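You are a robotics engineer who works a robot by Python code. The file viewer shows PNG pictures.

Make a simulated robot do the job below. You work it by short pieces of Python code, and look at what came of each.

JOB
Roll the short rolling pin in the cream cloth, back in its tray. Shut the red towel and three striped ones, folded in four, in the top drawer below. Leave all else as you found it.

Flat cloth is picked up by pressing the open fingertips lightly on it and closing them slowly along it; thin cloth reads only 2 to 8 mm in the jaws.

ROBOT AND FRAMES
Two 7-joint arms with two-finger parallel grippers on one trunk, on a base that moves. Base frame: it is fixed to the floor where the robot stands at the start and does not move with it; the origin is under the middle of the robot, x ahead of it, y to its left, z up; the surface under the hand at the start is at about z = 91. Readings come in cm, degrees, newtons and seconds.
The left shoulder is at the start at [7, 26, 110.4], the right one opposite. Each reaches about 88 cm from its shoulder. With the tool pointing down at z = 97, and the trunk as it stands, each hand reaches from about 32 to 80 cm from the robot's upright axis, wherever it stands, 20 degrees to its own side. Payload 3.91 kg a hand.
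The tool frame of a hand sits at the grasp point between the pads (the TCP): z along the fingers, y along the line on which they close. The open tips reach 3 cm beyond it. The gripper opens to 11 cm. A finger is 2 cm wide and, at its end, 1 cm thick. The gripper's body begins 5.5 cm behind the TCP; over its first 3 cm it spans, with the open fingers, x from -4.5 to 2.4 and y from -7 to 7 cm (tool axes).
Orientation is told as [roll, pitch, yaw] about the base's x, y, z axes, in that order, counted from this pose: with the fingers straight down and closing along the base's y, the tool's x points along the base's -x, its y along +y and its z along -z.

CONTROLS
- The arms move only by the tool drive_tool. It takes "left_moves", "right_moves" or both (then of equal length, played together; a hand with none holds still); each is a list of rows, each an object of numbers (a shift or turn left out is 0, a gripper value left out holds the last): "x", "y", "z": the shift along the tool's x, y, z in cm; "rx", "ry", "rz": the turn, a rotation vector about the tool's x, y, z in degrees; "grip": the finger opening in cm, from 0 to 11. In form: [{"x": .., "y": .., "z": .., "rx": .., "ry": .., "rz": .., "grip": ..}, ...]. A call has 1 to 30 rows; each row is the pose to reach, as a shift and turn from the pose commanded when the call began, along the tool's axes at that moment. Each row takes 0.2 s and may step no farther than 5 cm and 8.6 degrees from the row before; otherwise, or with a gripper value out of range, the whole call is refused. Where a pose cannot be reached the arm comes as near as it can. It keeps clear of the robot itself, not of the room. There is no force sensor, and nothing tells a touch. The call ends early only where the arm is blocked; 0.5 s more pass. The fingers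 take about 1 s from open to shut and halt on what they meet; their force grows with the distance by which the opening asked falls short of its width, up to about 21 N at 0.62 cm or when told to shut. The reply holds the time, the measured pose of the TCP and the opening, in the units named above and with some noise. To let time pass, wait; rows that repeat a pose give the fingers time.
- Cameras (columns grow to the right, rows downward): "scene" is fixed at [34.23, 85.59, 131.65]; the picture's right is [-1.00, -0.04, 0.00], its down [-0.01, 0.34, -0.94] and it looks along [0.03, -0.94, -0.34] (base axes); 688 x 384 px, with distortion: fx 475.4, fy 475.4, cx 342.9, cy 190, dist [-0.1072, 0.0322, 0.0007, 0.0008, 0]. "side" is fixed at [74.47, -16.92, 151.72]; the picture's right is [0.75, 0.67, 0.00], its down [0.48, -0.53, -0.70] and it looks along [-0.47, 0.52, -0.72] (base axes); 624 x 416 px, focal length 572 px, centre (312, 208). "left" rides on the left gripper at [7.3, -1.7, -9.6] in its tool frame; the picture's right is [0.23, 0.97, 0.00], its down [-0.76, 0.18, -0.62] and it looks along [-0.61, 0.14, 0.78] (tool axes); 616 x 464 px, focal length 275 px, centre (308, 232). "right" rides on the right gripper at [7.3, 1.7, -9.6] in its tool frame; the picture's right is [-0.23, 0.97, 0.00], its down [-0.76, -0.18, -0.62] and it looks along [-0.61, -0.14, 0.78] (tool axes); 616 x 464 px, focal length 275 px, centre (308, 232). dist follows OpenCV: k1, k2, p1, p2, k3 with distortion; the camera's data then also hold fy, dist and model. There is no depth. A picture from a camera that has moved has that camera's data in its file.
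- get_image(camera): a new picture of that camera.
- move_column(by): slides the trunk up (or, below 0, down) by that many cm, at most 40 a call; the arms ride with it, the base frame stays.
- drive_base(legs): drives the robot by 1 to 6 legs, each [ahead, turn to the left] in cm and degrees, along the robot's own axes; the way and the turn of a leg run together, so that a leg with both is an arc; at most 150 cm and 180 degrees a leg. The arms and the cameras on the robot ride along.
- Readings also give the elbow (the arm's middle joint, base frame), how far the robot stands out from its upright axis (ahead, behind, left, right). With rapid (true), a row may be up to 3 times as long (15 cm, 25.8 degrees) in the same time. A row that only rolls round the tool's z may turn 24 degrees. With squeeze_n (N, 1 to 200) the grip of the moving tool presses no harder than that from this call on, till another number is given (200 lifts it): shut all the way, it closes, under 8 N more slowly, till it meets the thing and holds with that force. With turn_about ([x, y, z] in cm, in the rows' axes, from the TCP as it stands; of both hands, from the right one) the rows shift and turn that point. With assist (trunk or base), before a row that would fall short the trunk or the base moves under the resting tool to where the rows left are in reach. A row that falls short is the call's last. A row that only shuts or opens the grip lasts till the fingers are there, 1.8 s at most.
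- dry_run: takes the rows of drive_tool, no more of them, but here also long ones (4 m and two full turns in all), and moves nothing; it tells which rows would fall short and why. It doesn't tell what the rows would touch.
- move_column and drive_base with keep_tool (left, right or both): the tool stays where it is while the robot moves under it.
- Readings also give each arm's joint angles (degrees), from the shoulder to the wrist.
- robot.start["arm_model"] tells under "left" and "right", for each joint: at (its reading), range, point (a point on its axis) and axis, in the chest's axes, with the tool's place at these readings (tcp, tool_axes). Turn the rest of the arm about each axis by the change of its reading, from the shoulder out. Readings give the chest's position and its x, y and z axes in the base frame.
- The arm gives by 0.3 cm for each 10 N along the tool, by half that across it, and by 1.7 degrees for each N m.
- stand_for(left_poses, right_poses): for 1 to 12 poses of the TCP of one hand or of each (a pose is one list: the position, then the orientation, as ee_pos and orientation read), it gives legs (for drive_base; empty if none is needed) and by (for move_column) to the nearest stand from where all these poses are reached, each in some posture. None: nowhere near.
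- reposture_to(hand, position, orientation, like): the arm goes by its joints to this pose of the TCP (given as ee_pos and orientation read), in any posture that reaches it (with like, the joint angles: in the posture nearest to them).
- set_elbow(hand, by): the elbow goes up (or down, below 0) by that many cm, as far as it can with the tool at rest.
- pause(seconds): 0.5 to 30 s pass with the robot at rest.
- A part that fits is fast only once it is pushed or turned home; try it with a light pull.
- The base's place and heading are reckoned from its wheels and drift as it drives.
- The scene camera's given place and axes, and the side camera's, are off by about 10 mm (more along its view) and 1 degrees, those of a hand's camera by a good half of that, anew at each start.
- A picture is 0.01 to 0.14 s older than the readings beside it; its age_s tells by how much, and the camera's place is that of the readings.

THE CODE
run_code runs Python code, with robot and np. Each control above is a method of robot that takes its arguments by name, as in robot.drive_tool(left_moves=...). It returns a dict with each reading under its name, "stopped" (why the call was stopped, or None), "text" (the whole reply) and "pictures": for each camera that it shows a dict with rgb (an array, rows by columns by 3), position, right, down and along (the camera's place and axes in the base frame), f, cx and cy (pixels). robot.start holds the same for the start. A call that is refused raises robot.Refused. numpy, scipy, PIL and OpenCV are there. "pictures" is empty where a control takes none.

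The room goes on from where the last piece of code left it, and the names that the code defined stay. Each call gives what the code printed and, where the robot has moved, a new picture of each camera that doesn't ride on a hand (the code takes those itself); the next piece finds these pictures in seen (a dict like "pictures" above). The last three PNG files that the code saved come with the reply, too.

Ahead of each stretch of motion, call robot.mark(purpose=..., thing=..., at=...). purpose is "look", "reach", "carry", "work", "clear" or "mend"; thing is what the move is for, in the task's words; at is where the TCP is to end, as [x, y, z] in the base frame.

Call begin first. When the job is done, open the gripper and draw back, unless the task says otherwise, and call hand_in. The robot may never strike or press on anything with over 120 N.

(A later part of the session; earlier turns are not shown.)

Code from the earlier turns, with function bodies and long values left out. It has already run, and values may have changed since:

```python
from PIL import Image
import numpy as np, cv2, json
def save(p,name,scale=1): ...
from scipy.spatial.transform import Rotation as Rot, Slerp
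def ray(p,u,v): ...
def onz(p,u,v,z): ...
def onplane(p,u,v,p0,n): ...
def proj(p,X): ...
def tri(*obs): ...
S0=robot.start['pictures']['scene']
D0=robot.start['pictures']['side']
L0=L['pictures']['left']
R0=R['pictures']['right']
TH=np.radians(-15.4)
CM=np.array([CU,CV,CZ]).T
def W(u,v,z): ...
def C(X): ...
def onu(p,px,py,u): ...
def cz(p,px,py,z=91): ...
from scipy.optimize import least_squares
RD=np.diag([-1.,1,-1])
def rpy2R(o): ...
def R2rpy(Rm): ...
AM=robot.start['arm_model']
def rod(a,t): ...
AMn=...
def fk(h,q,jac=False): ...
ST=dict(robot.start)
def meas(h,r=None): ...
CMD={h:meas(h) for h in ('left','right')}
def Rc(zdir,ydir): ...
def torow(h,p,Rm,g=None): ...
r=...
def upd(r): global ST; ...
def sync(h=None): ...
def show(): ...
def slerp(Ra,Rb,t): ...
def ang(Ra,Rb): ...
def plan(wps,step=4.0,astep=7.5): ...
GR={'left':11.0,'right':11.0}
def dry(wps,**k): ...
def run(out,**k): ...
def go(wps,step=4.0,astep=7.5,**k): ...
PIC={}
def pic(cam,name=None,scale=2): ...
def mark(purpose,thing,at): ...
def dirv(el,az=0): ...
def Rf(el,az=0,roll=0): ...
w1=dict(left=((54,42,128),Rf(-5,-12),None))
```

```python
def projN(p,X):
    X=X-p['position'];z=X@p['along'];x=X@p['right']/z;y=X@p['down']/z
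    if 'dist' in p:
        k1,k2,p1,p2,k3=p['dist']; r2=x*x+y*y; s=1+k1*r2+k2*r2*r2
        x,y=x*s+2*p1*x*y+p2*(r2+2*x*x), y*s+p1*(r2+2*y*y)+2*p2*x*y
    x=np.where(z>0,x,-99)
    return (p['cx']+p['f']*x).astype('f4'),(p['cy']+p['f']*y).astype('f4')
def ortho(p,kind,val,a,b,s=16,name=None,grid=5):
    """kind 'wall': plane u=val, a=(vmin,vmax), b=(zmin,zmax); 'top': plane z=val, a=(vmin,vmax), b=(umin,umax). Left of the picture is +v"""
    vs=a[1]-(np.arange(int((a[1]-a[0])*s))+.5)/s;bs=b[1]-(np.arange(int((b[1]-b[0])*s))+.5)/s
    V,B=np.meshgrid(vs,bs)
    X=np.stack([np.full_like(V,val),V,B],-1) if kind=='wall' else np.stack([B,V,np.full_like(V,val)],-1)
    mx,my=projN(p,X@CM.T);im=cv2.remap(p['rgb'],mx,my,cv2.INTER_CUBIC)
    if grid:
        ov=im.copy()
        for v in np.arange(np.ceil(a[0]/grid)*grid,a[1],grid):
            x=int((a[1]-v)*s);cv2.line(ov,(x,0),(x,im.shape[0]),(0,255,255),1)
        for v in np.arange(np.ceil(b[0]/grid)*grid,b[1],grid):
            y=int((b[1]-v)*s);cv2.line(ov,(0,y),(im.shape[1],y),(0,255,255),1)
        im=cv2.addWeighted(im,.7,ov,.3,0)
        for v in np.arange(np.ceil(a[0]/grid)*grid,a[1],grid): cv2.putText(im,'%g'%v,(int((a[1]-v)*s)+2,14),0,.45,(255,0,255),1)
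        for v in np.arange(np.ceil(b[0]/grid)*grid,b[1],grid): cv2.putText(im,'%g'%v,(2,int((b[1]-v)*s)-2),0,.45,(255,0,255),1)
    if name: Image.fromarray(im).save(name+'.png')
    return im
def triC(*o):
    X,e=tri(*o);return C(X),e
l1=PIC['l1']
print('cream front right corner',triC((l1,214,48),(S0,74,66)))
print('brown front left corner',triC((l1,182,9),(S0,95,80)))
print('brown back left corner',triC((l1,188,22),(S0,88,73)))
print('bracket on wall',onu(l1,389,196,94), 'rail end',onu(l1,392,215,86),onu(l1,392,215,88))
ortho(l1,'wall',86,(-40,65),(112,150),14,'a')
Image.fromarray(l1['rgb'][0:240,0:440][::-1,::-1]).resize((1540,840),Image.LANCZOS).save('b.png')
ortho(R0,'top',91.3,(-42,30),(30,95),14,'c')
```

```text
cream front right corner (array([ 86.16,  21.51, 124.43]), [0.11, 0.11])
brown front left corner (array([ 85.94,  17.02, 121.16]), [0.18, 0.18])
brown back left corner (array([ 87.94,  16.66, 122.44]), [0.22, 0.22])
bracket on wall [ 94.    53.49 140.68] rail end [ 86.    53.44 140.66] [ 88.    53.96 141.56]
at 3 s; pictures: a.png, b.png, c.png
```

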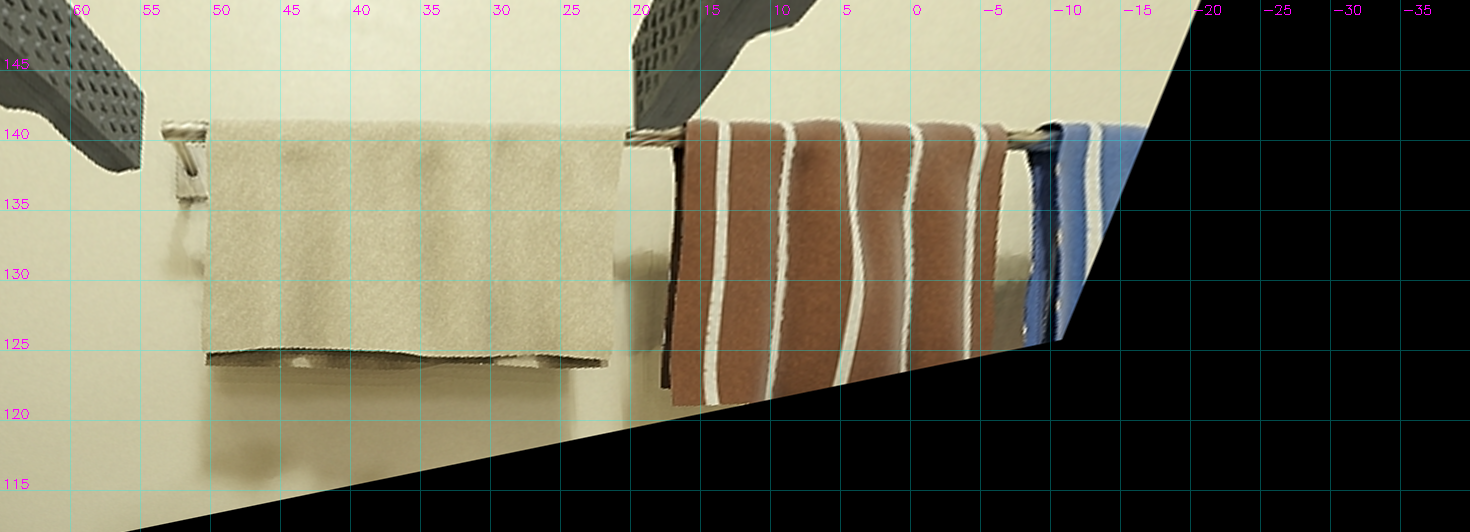

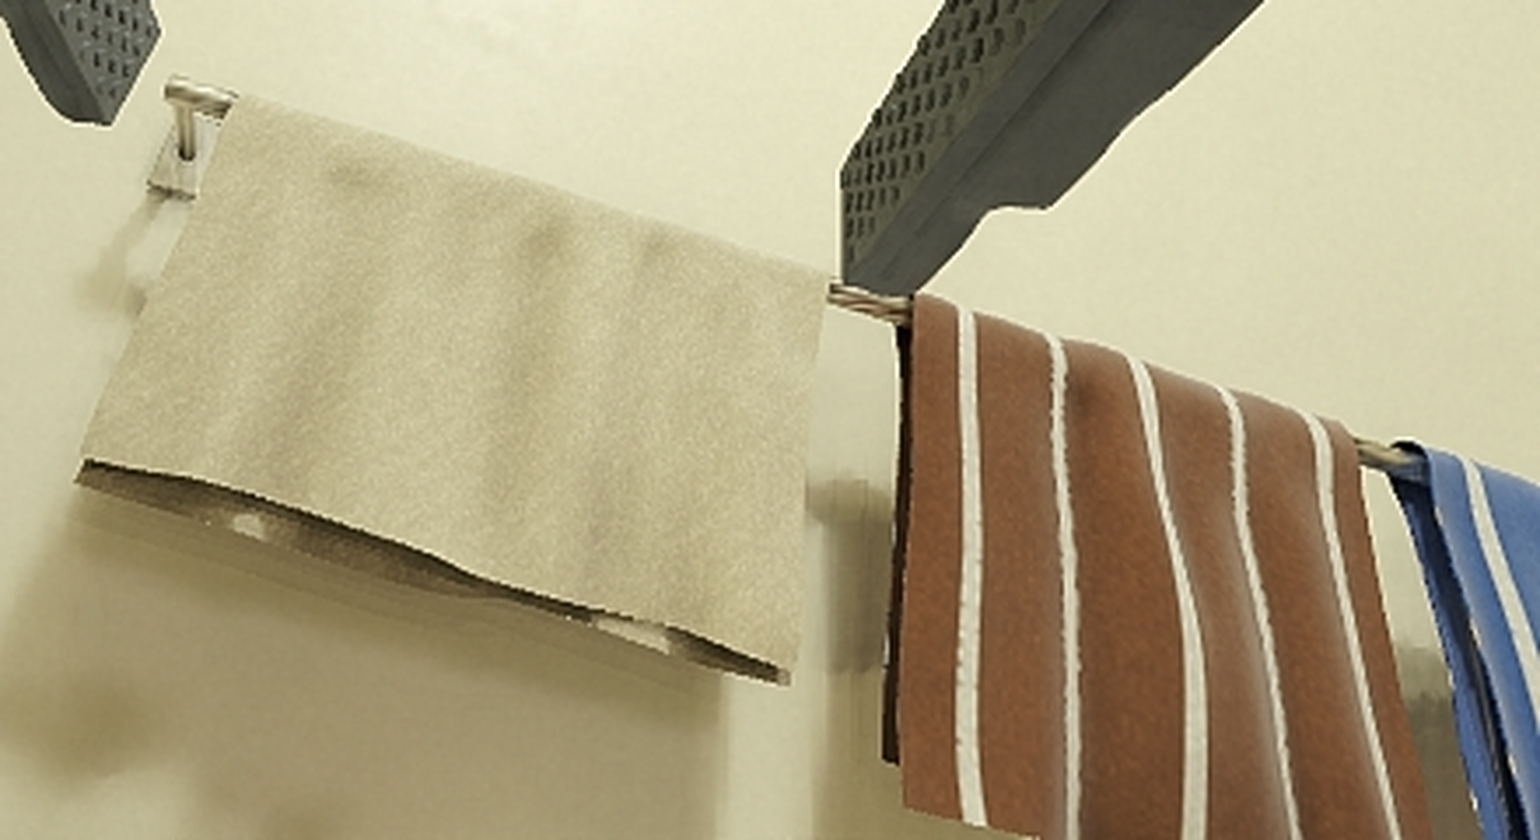

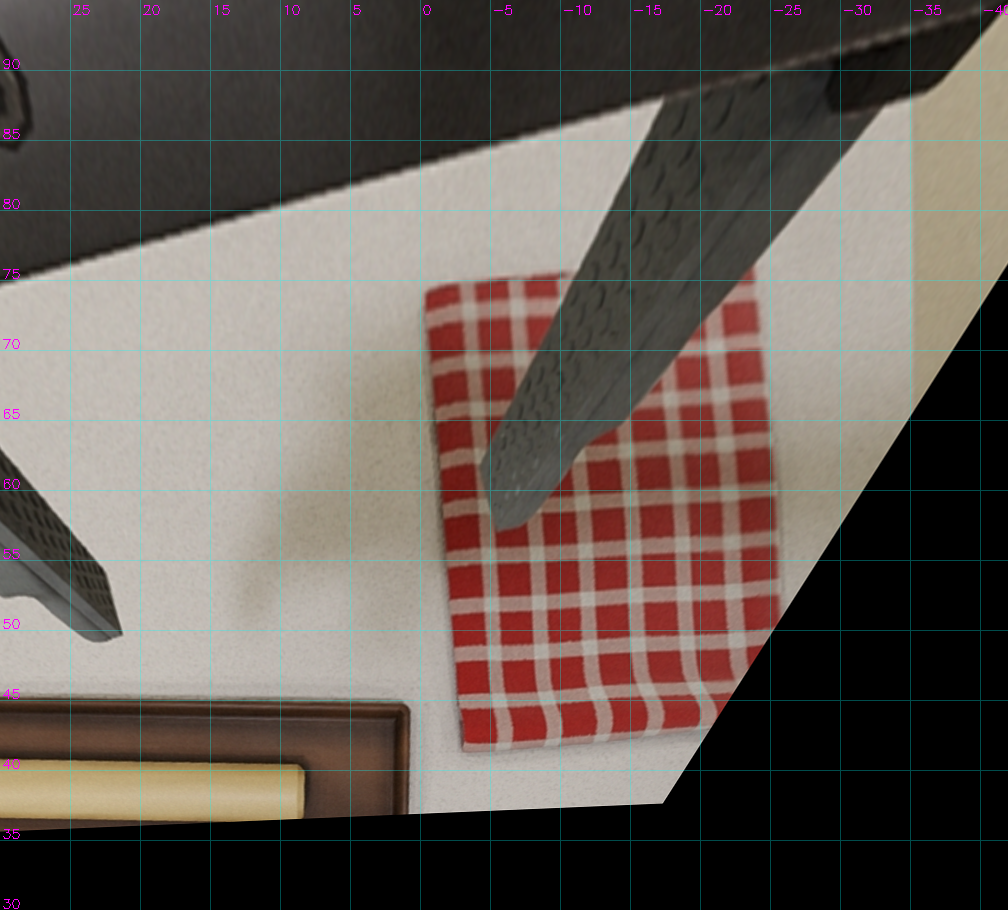

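```python
import time
for z in (0,15,25,35): print(z,onz(D0,135,312,z),onz(D0,160,315,z))
for x in (15,20,24,28,32,36,40):
    t=time.time()
    r=robot.stand_for(left_poses=[[x,10,8,0,0,0]])
    print(x,r['text'],round(time.time()-t,1))
Image.fromarray(D0['rgb'][220:400,0:220]).resize((1100,900),Image.LANCZOS).save('a.png')
Image.fromarray(seen['scene']['rgb'][150:220,190:380]).resize((1330,490),Image.LANCZOS).save('b.png')
```

```text
0 [-35.43  22.28   0.  ] [-28.65  26.84   0.  ]
15 [-24.56  18.41  15.  ] [-18.46  22.52  15.  ]
25 [-17.32  15.82  25.  ] [-11.66  19.63  25.  ]
35 [-10.07  13.24  35.  ] [-4.86 16.75 35.  ]
15 legs: [[0.0, 45.0], [-21.21, 0.0], [0.0, -45.0]]
by: -40.0 0.3
20 legs: [[0.0, 26.6], [-16.77, 0.0], [0.0, -26.6]]
by: -40.0 0.3
24 legs: [[0.0, 26.6], [-16.77, 0.0], [0.0, -26.6]]
by: -40.0 0.3
28 legs: [[0.0, 45.0], [-10.61, 0.0], [0.0, -45.0]]
by: -40.0 0.3
32 legs: [[0.0, 45.0], [-10.61, 0.0], [0.0, -45.0]]
by: -40.0 0.3
36 legs: [[0.0, -90.0], [7.5, 0.0], [0.0, 90.0]]
by: -40.0 0.3
40 legs: []
by: -50.0 0.3
at 3 s; pictures: scene, side, a.png, b.png
```

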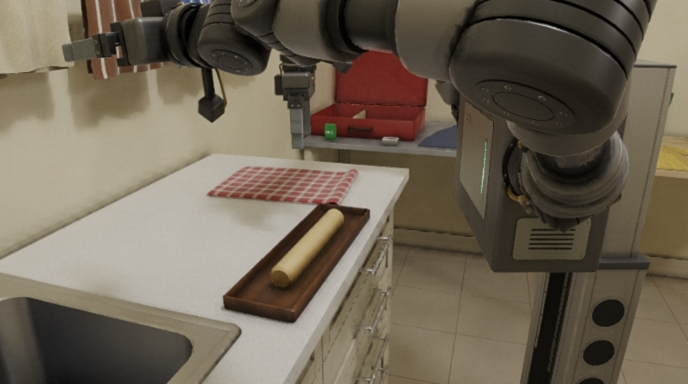

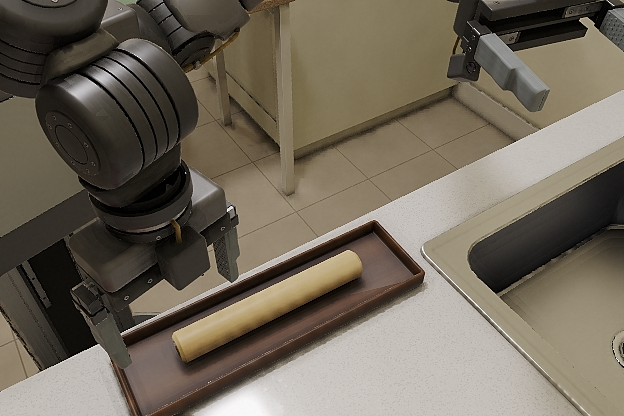

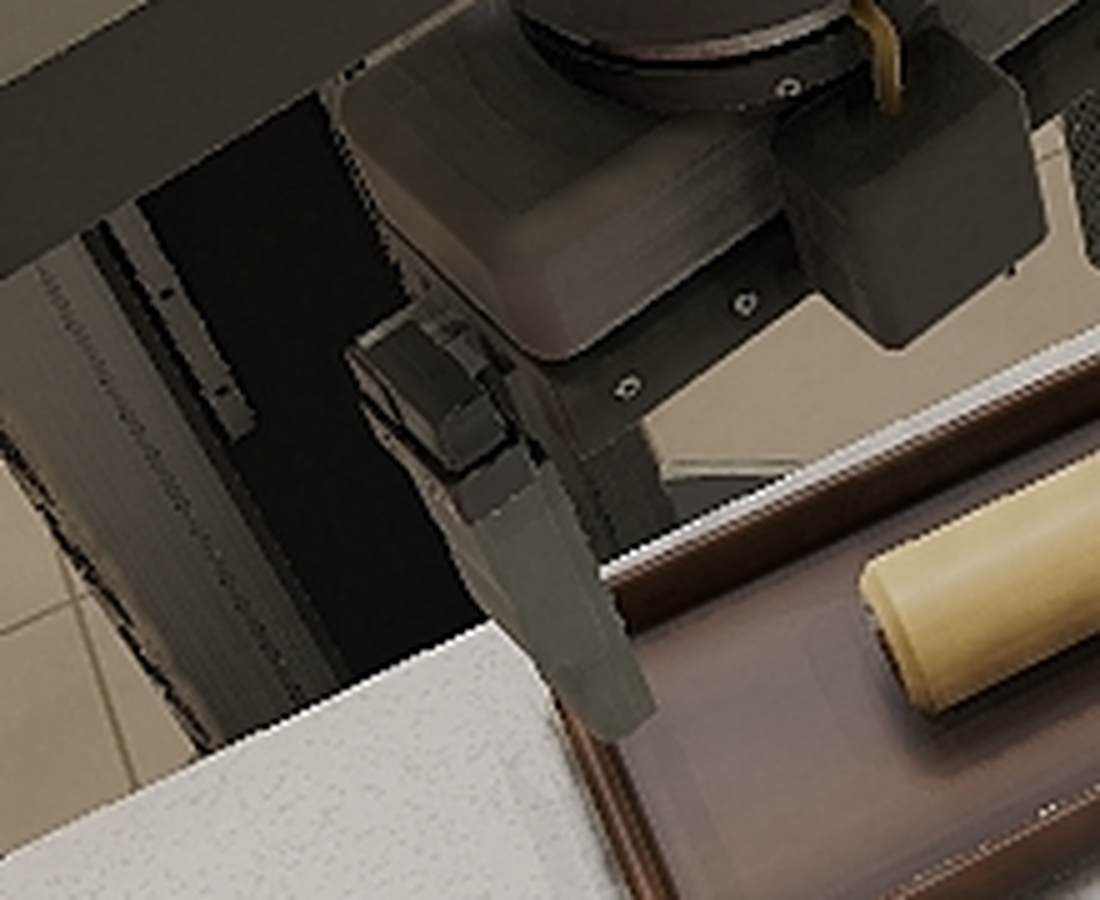

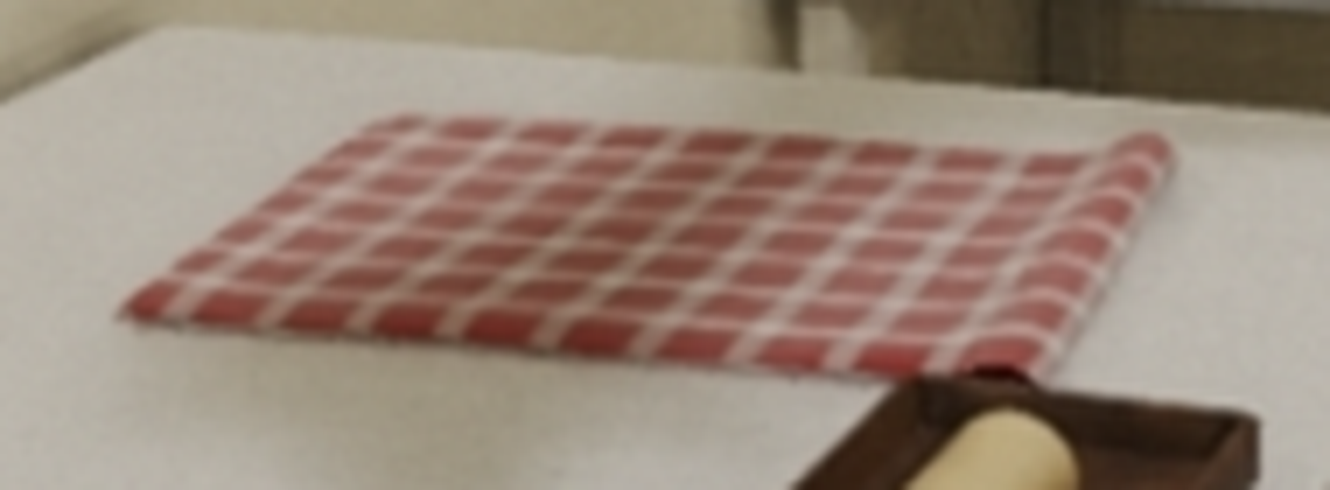

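```python
def ik(h,p,Rm,q0,w=0.0,iters=80):
    m=AMn[h];q=np.array(q0,float)
    for it in range(iters):
        pp,RR,pts,J=fk(h,q,True)
        e=np.r_[p-pp,20*Rot.from_matrix(Rm@RR.T).as_rotvec()];J=J.copy();J[3:]*=20
        if np.linalg.norm(e)<0.02: break
        dq=J.T@np.linalg.solve(J@J.T+1.0*np.eye(6),e);dq=np.degrees(dq);dq*=min(1,15/np.abs(dq).max())
        q=np.clip(q+dq,m['rg'][:,0],m['rg'][:,1])
    return q,np.linalg.norm(e)
def chest(ub,vb,hd,zc):
    Rb=CM@Rot.from_euler('z',hd,degrees=True).as_matrix();return W(ub,vb,zc),Rb
def sols(h,pc,Rm,ch,n=40,seed=0):
    rs=np.random.RandomState(seed);m=AMn[h];o,Rb=ch;p=Rb.T@(W(*pc)-o);RR=Rb.T@Rm;out=[]
    for i in range(n):
        q,e=ik(h,p,RR,rs.uniform(m['rg'][:,0]*.8,m['rg'][:,1]*.8))
        if e<0.1:
            el=C(o+Rb@fk(h,q)[2][3]);mg=np.min(np.minimum(q-m['rg'][:,0],m['rg'][:,1]-q)[[0,1,2,4,5,6]]);out.append((q,el,mg))
    return sorted(out,key=lambda a:-a[2])
def RO(h,el,az=0): return Rf(el,az,90 if h=='left' else -90)
ch=chest(1,26,0,125)
for nm,pc,el in [('rail',(85.5,47,142),-15),('hem',(85,47,122),35),('near',(50,37,94),-90),('far',(78,37,94),-60)]:
    print(nm)
    for q,e,mg in sols('left',pc,RO('left',el),ch)[:6]: print('  ',q.round(),e.round(),round(mg))
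```

```text
rail
   [101.  15. -51.  50. -45. -46.  -9.] [ 44.  60. 134.] 38
   [114.  17. -87.  50. -46. -26.  21.] [ 42.  60. 140.] 38
   [103.  16. -55.  50. -46. -44.  -5.] [ 44.  60. 135.] 38
   [103.  16. -55.  50. -46. -44.  -5.] [ 44.  60. 135.] 38
   [113.  17. -84.  49. -46. -28.  18.] [ 42.  60. 140.] 38
   [ 98.  14. -44.  51. -43. -50. -15.] [ 44.  59. 133.] 37
hem
   [ 61.  11. -55.  51.  44.   2. -49.] [ 42.  57. 108.] 34
   [ 65.  13. -70.  48.  51.  -5. -39.] [ 43.  57. 110.] 33
   [ 66.  13. -73.  47.  52.  -7. -36.] [ 43.  58. 111.] 32
   [ 58.   9. -44.  53.  37.   7. -57.] [ 41.  56. 107.] 32
   [ 58.   8. -44.  53.  37.   7. -58.] [ 41.  55. 107.] 31
   [ 68.  13. -78.  46.  54. -10. -33.] [ 43.  58. 111.] 30
near
   [  95.   15. -107.  102.  -74.    1.   86.] [ 45.  59. 127.] 10
   [ 114.    3. -140.  106.  -38.   11.   97.] [ 44.  52. 138.] 7
   [ 89.  16. -98. 101. -82.  -2.  84.] [ 45.  60. 124.] 2
   [ 88.  16. -96. 101. -84.  -3.  84.] [ 45.  60. 123.] 0
   [ 88.  16. -96. 101. -84.  -3.  84.] [ 45.  60. 123.] 0
   [ 88.  16. -96. 101. -84.  -3.  84.] [ 45.  60. 123.] 0
far
   [ 72.   3. -56.  38. -58. -47.   6.] [ 45.  51. 115.] 26
   [ 69.   3. -47.  40. -56. -54.  -1.] [ 44.  51. 114.] 26
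   [ 69.   3. -46.  40. -55. -55.  -3.] [ 44.  51. 113.] 26
   [ 69.   3. -46.  40. -55. -55.  -3.] [ 44.  51. 113.] 26
   [ 82.   2. -87.  38. -59. -23.  28.] [ 46.  51. 120.] 25
   [ 80.   3. -82.  37. -59. -27.  24.] [ 45.  51. 119.] 25
at 3 s; pictures: none, as the robot has not moved
```

```python
print('table leg',C(onz(D0,289,193,0)))
def simlegs(s,legs):
    u,v,h=s
    for a,t in legs:
        tr=np.radians(t);ch=a if abs(tr)<1e-6 else a*2*np.sin(tr/2)/tr
        u+=ch*np.cos(np.radians(h)+tr/2);v+=ch*np.sin(np.radians(h)+tr/2);h+=t
    return np.array([u,v,h])
def basec():
    x,y,h=ST['robot x, y, heading'];c=C([x,y,0]);return np.array([c[0],c[1],h-np.degrees(TH)])
legs=[[-4,74.8],[30.5,0],[3.5,-90]]
print(basec(),simlegs(basec(),legs))
mark('reach','cream cloth',(64,56,148))
r=upd(robot.move_column(by=20));sync()
r=upd(robot.drive_base(legs=legs));sync();print(r['text']);show();print(basec())
p=pic('left','l2');p=pic('right','r2')
```

```text
table leg [-59.86  80.76   0.  ]
[-0.05  0.18 15.2 ] [-0.08 29.95  0.  ]
time: 15.2
left_ee_pos: [77.44, 34.4, 148.04]
left_orientation: [-0.2, -85.0, -43.8]
left_gripper_width: 10.99
left_joint angles: [-34.7, 127.1, 53.3, 110.3, -15.1, -13.8, 124.7]
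left_elbow: [46.9, 73.4, 149.7]
right_ee_pos: [51.93, 10.88, 131.54]
right_orientation: [-0.2, -0.1, -16.6]
right_gripper_width: 10.99
right_joint angles: [146.7, 2.0, -120.3, 97.7, -53.7, 52.4, -172.7]
right_elbow: [30.2, -4.5, 161.2]
trunk travel left (down, up): [-81.4, 12.6]
robot x, y, heading: [9.08, 27.62, -17.0]
stands out: [69.0, 28.0, 63.0, 33.0]
chest position: [9.43, 27.6, 130.38]
chest axes: [[0.9574, -0.2887, -0.0001], [0.2887, 0.9574, -0.0006], [0.0002, 0.0005, 1.0]]
left C [ 65.52  53.73 148.04] z [ 0.87 -0.48 -0.09] y [ 0.48  0.88 -0.  ] g 10.99 err [0. 0. 0.] 0.0 q [-34.7, 127.1, 53.3, 110.3, -15.1, -13.8, 124.7] elb [ 25.72  83.22 149.7 ]
right C [ 47.18  24.28 131.54] z [ 0. -0. -1.] y [ 0.02  1.   -0.  ] g 10.99 err [0. 0. 0.] 0.0 q [146.7, 2.0, -120.3, 97.7, -53.7, 52.4, -172.7] elb [ 30.31   3.68 161.2 ]
t 15.2 base [9.08, 27.62, -17.0] chest [9.43, 27.6, 130.38] stopped None
[ 1.42 29.04 -1.6 ]
at 15 s; pictures: scene, side, l2.png, r2.png
```

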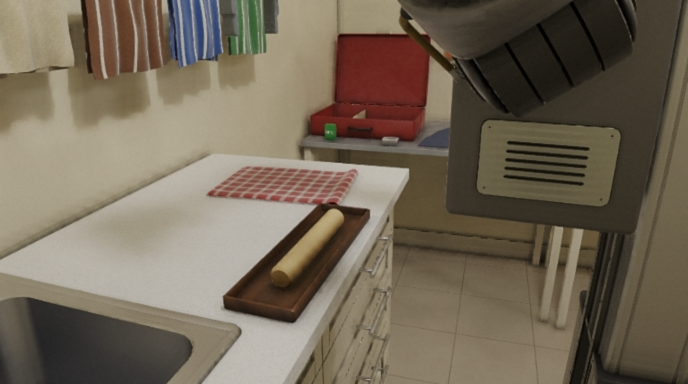

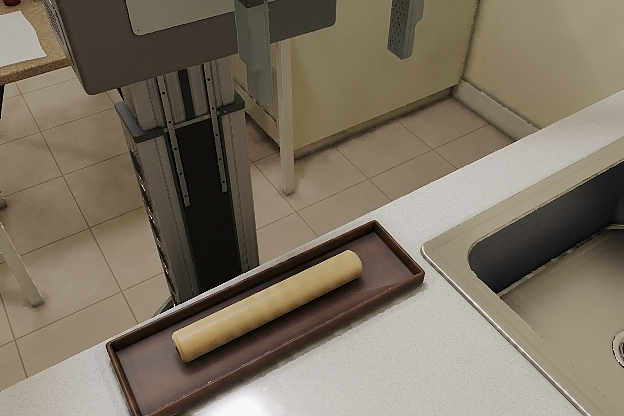

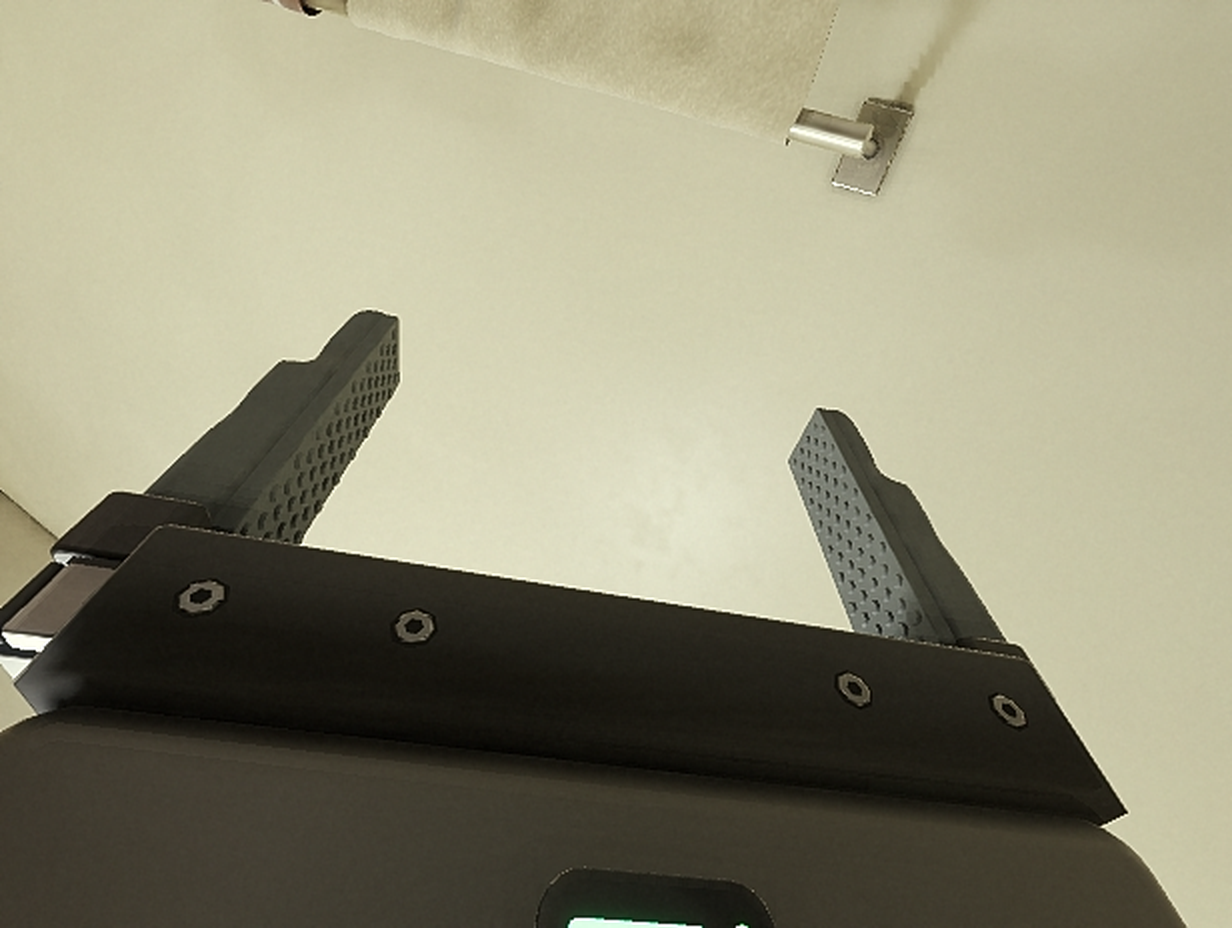

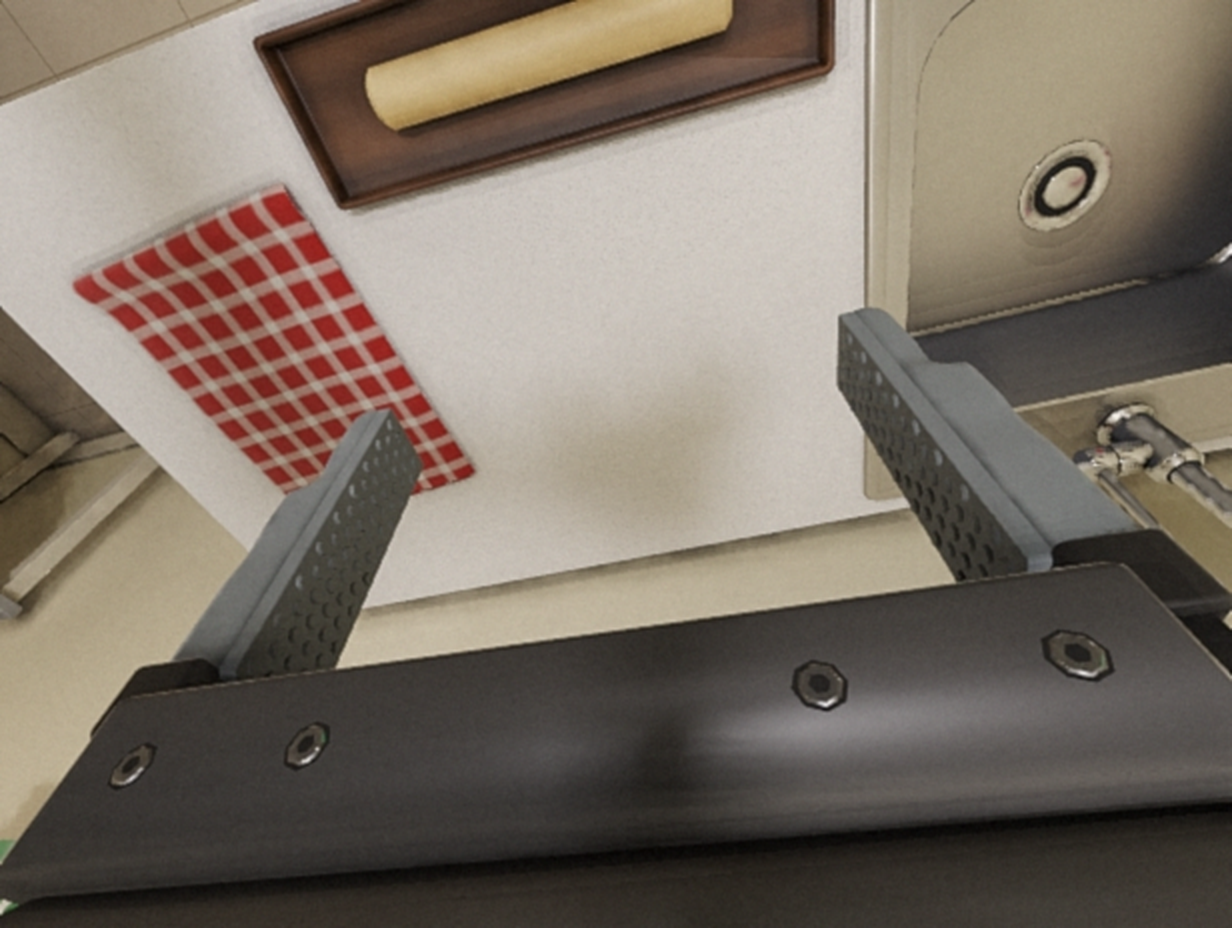

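```python
S1=seen['scene'];PIC['S1']=S1;PIC['D1']=seen['side']
Image.fromarray(S1['rgb'][0:110,140:340]).resize((1400,770),Image.LANCZOS).save('a.png')
ortho(S1,'wall',86,(-110,40),(110,142),10,'b')
ortho(PIC['r2'],'top',91,(-42,60),(28,100),13,'c')
l2=PIC['l2']
print('rail end',triC((l1,392,215),(l2,436,70)))
print('cream top left',triC((l1,372,212),(l2,394,71)))
print('plate',triC((l1,398,185),(l2,457,53)),triC((l1,384,183),(l2,434,49)))
print('tray far right',cz(PIC['r2'],171,103,93.2),cz(R0,232,101,93.2))
print('tray far left',cz(PIC['r2'],416,35,93.2),cz(L0,181,137,93.2))
```

```text
rail end (array([ 86.52,  53.89, 140.65]), [0.4, 0.4])
cream top left (array([ 86.8 ,  50.45, 141.42]), [0.15, 0.15])
plate (array([ 94.81,  54.59, 138.28]), [0.23, 0.23]) (array([ 94.57,  52.06, 138.51]), [0.35, 0.35])
tray far right [45.46  1.71 93.2 ] [44.13  1.3  93.2 ]
tray far left [46.04 40.21 93.2 ] [44.93 40.54 93.2 ]
at 15 s; pictures: a.png, b.png, c.png
```

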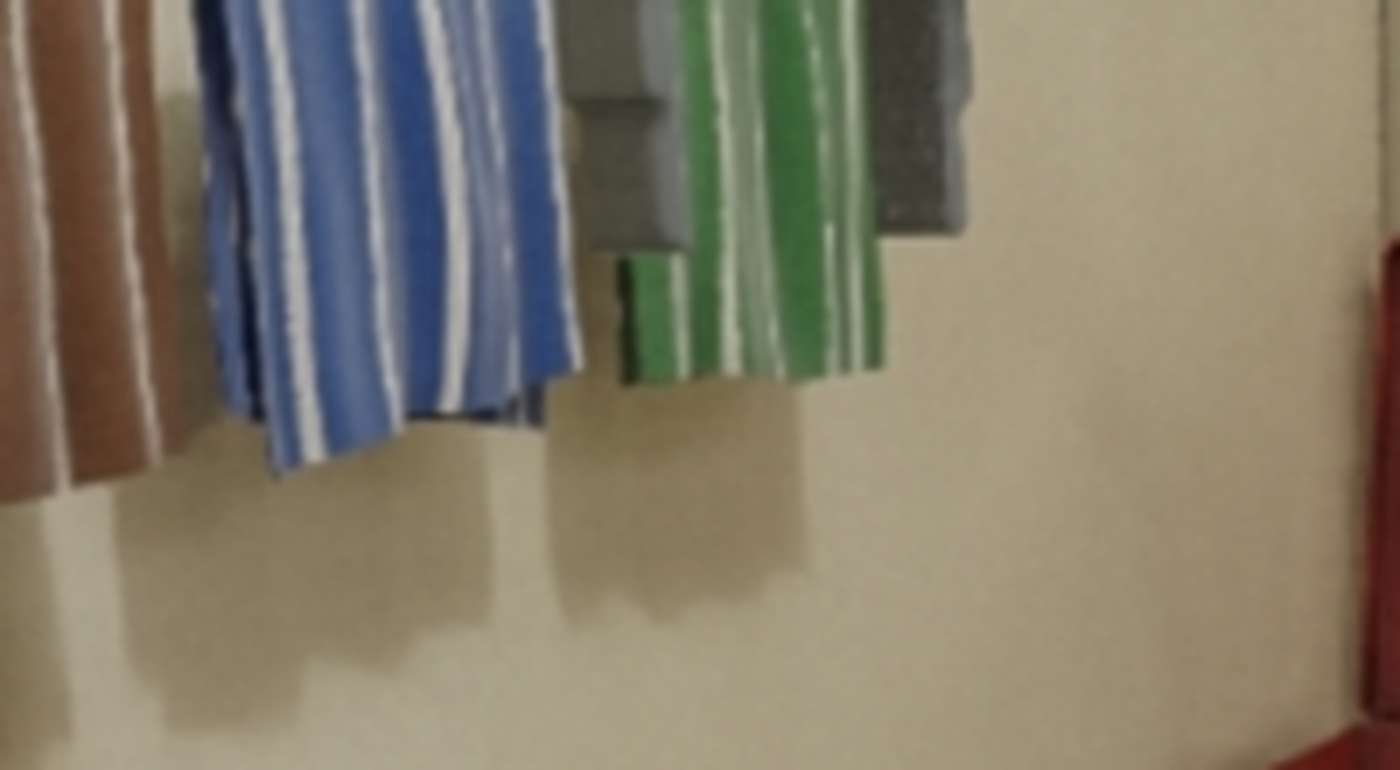

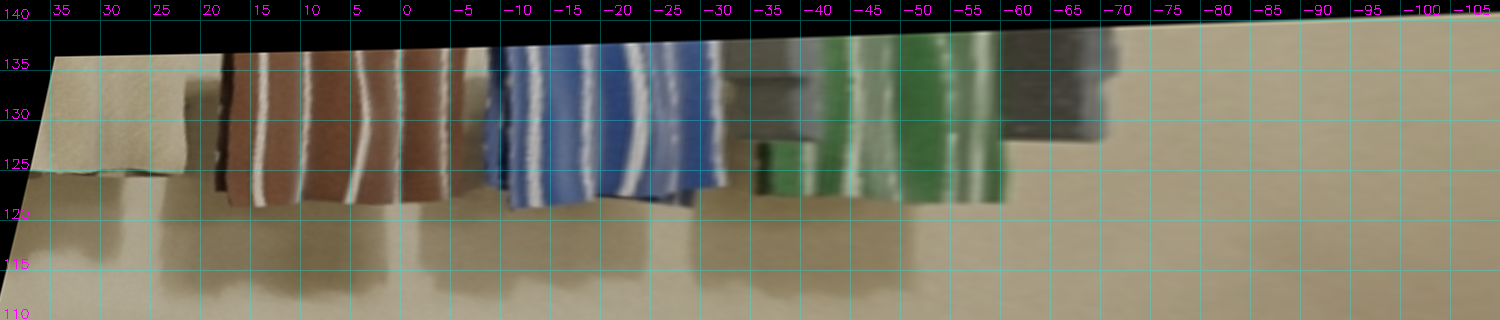

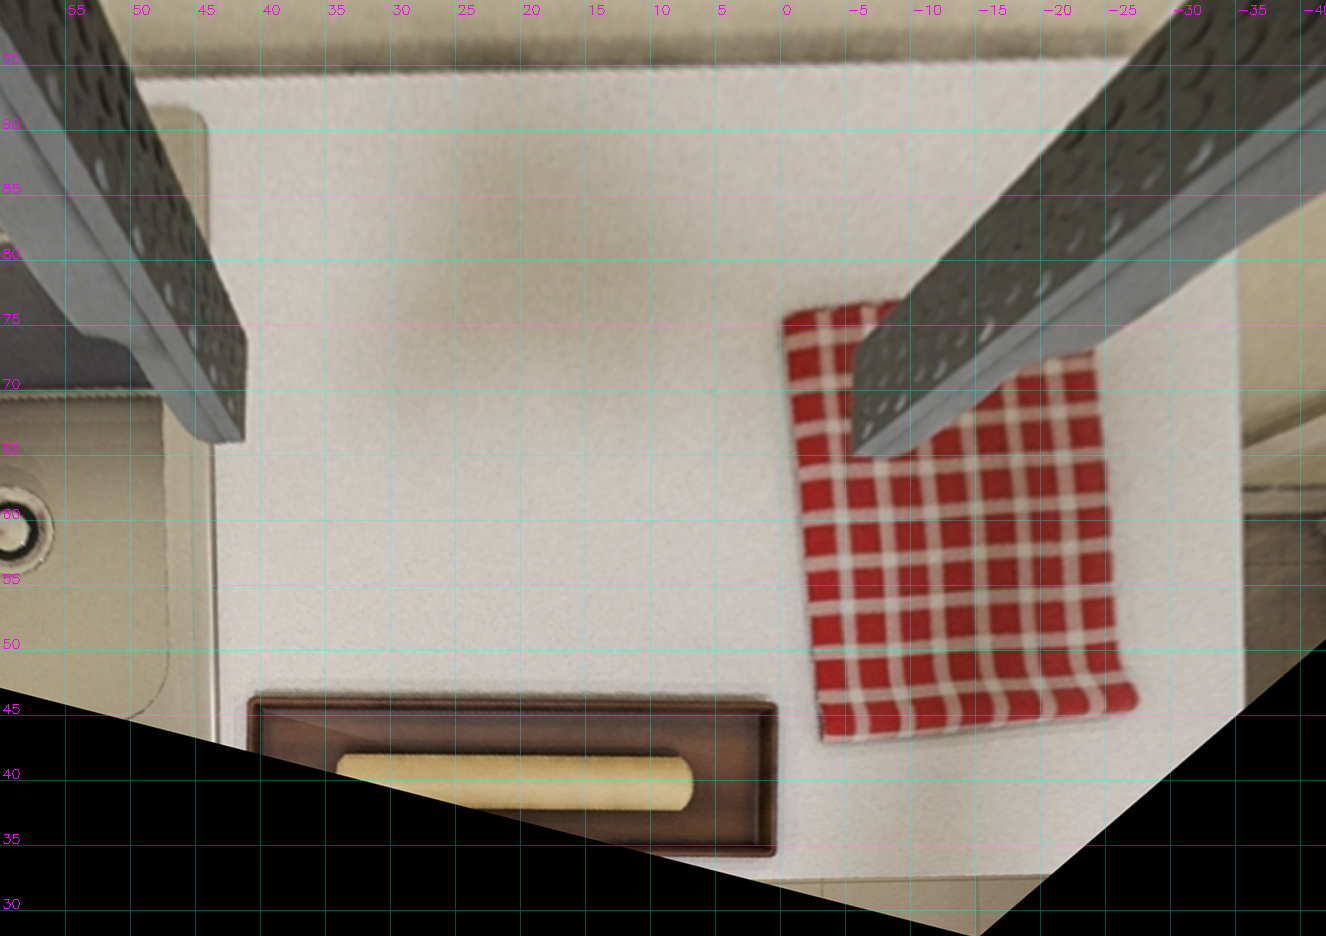

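```python
def curchest(dz=0): return np.array(ST['chest position'],float)+[0,0,dz],np.array(ST['chest axes']).T
def toolproj(p,h,X,pose=None):
    pp,Rm=pose or meas(h);return proj(p,pp+Rm@np.array(X,float))
for h,p in (('left',PIC['l2']),('right',PIC['r2'])):
    print(h,[toolproj(p,h,(x,y,3)) for y in(-5.5,5.5) for x in(1,-1)])
def crop(p,x0,y0,x1,y1,s,name=None):
    im=cv2.resize(p['rgb'][y0:y1,x0:x1],None,fx=s,fy=s,interpolation=cv2.INTER_CUBIC)
    st=10 if (x1-x0)<=220 else 50
    for x in range(-(-x0//st)*st,x1,st): cv2.line(im,(int((x-x0+.5)*s),0),(int((x-x0+.5)*s),8),(255,0,255),1);cv2.putText(im,str(x),(int((x-x0)*s)-8,20),0,.4,(255,0,255),1)
    for y in range(-(-y0//st)*st,y1,st): cv2.line(im,(0,int((y-y0+.5)*s)),(8,int((y-y0+.5)*s)),(255,0,255),1);cv2.putText(im,str(y),(10,int((y-y0)*s)+8),0,.4,(255,0,255),1)
    if name: Image.fromarray(im).save(name+'.png')
    return im
Image.fromarray(np.hstack([crop(PIC['l2'],160,145,220,245,10),crop(PIC['l2'],380,145,440,245,10)])).save('a.png')
Image.fromarray(np.hstack([crop(PIC['r2'],165,145,225,245,10),crop(PIC['r2'],400,145,460,245,10)])).save('b.png')
for h,v in (('left',47.5),('right',24)):
    for nm,pc,el in [('pre',(75,v,142.5),-10),('rail',(86.5,v,141),-10)]:
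        print(h,nm)
        for q,e,mg in sols(h,pc,RO(h,el),curchest())[:5]: print('  ',q.round(),e.round(),round(mg))
```

```text
left [array([197.51, 154.27]), array([198.12, 190.28]), array([411.11, 199.47]), array([395.28, 228.46])]
right [array([203.18, 201.41]), array([219.08, 230.21]), array([415.99, 156.57]), array([415.59, 192.3 ])]
left pre
   [ 71.   8. -12.  96. -47. -83. -30.] [ 46.  59. 121.] 31
   [ 126.   28. -107.   95.  -53.  -42.   59.] [ 38.  70. 150.] 31
   [ 70.   8. -12.  96. -42. -84. -35.] [ 46.  59. 120.] 31
   [ 69.   7. -12.  97. -36. -84. -40.] [ 46.  58. 120.] 30
   [ 68.   7. -13.  97. -28. -84. -48.] [ 46.  58. 119.] 30
left rail
   [103.  23. -79.  65. -36. -42.  15.] [ 45.  66. 139.] 46
   [104.  23. -81.  65. -36. -41.  16.] [ 45.  66. 139.] 46
   [102.  23. -78.  65. -36. -43.  13.] [ 45.  66. 138.] 46
   [106.  23. -87.  65. -36. -39.  21.] [ 44.  66. 141.] 46
   [108.  22. -90.  65. -36. -38.  24.] [ 44.  66. 141.] 45
right pre
   [ 84.   3. -41.  83. -40. -81. -10.] [ 46.   2. 129.] 26
   [ 80.   2. -41.  85. -23. -82. -26.] [ 46.   3. 126.] 25
   [ 80.   2. -41.  85. -16. -83. -33.] [ 46.   3. 126.] 25
   [ 92.   5. -50.  79. -60. -74.  18.] [ 46.   1. 134.] 24
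   [ 78.   1. -42.  86.  -0. -83. -48.] [ 46.   4. 125.] 24
right rail
   [100.   0. -72.  47. -30. -48.   5.] [ 45.   5. 138.] 23
   [102.   0. -78.  46. -32. -45.  11.] [ 45.   5. 139.] 23
   [105.  -0. -84.  46. -35. -41.  18.] [ 45.   5. 141.] 23
   [106.  -0. -85.  45. -35. -41.  20.] [ 45.   5. 141.] 23
   [ 93.  -1. -58.  49. -20. -54. -16.] [ 46.   5. 134.] 22
at 15 s; pictures: a.png, b.png
```

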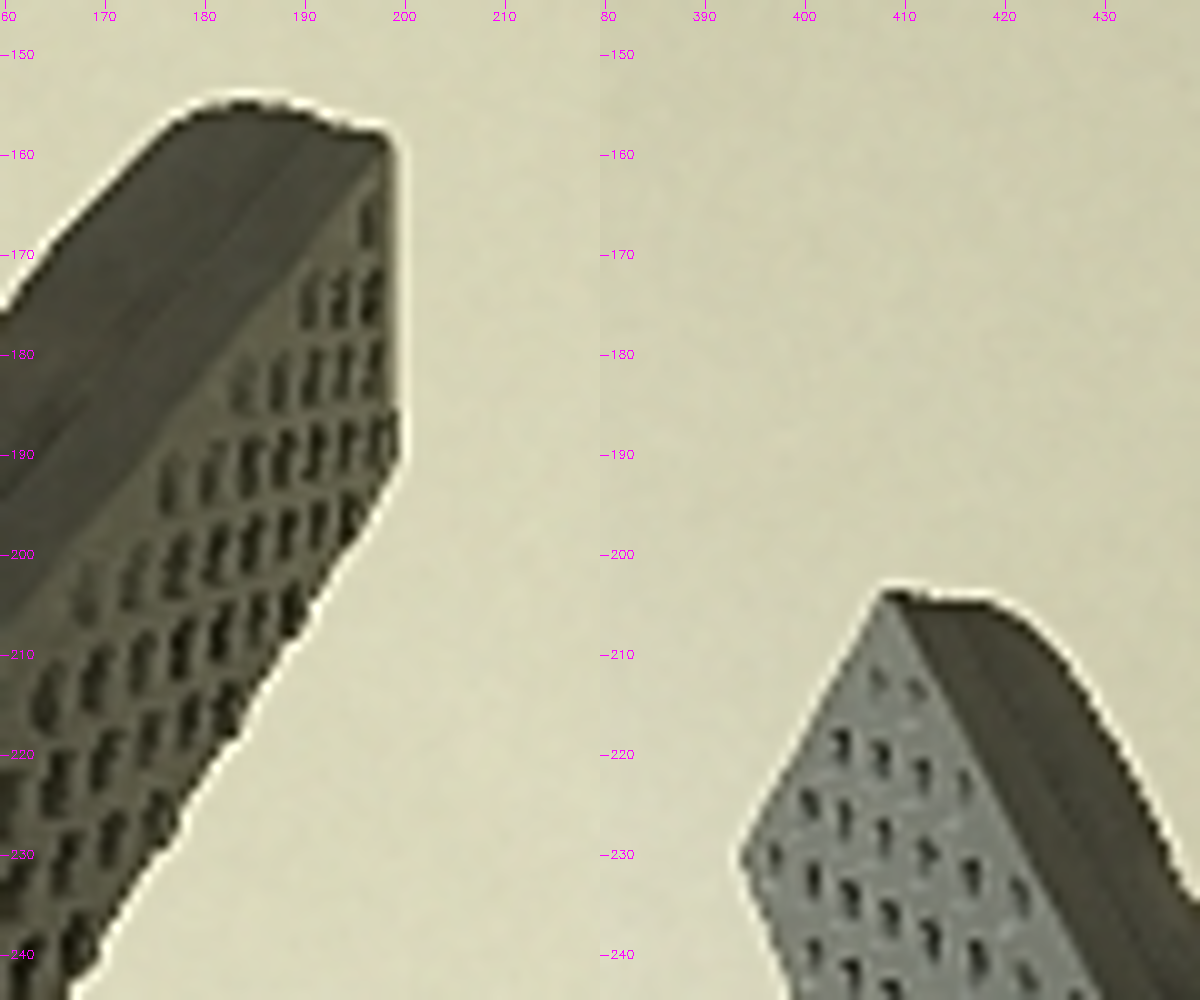

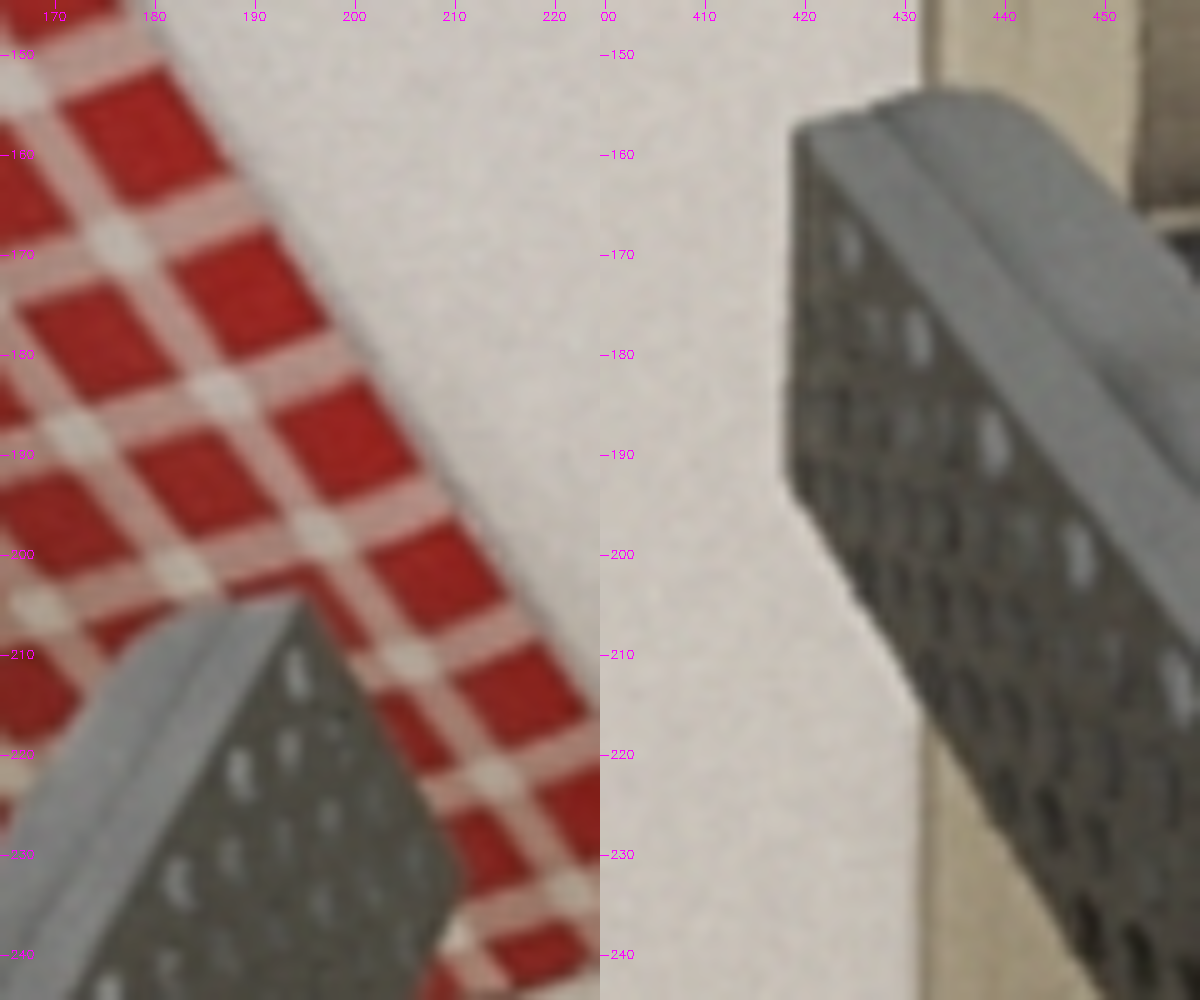

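```python
def camtool(p,h,pose):
    pp,Rm=pose;return Rm.T@(p['position']-pp),Rm.T@np.array([p['right'],p['down'],p['along']]).T
CT={'left':camtool(PIC['l2'],'left',meas('left')),'right':camtool(PIC['r2'],'right',meas('right'))}
print(CT)
tipobs={'left':[(199,158),(199.7,190.5),(408,203.7),(393.7,230.5)],'right':[(195,204),(211,232.5),(419,157.5),(418.3,192.3)]}
scr={'left':[(201,597),(414,627),(853,690),(1008,710)],'right':[(132,764),(306,745),(820,685),(1077,655)]}
def pj(c,Rc_,X,f=275.3):
    Y=(np.array(X)-c)@Rc_;return np.array([308+f*Y[0]/Y[2],232+f*Y[1]/Y[2]])
def gripres(x):
    res=[];hw,a,b,xs,zs,zt=x[12:18]
    for i,h in enumerate(('left','right')):
        c=CT[h][0]+x[6*i:6*i+3];Rr=Rot.from_rotvec(np.radians(x[6*i+3:6*i+6])).as_matrix()@CT[h][1]
        for X,o in zip([(sx*hw,y,zt) for y in(-5.5,5.5) for sx in(1,-1)],tipobs[h]): res+=list((pj(c,Rr,X)-o-.5)/0.7)
        for y,o in zip((-a,-b,b,a),scr[h]): res+=list((pj(c,Rr,(xs,y,zs))-np.array(o)/2)/0.7)
        res+=list(x[6*i:6*i+3]/0.4)+list(x[6*i+3:6*i+6]/0.5)
    res+=[(xs-2.4)/.2,(zt-3)/.1]
    return np.array(res)
s=least_squares(gripres,np.r_[np.zeros(12),.9,4.5,2.5,2.4,-6,3]);print(s.x,s.cost);print(s.fun)
XC=s.x.copy()
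```

```text
{'left': (array([ 7.31, -1.6 , -9.51]), array([[ 0.23, -0.76, -0.61],
       [ 0.97,  0.18,  0.14],
       [-0.  , -0.62,  0.78]])), 'right': (array([ 7.37,  1.71, -9.48]), array([[-0.23, -0.76, -0.61],
       [ 0.97, -0.18, -0.14],
       [-0.  , -0.62,  0.78]]))}
[ 0.22  0.03 -0.16  0.45  0.08 -0.24 -0.31  0.09  0.68  0.13 -0.1  -0.02  0.93  4.56  2.5   2.28 -6.25  2.97] 4.827257172822886
[-0.01  0.22 -0.67  0.55  0.28 -0.21 -0.08 -0.76  0.18 -0.15 -0.09 -0.04  0.41 -0.51 -0.31  0.8   0.54  0.07 -0.41  0.9   0.16 -0.48  0.02  0.16  0.27 -0.6
 -0.18 -0.01 -0.2   0.45  0.05  0.49  0.03 -0.37 -0.26 -0.09  0.23 -0.03 -0.77  0.23  1.71  0.26 -0.2  -0.05 -0.61 -0.32]
at 15 s; pictures: none, as the robot has not moved
```

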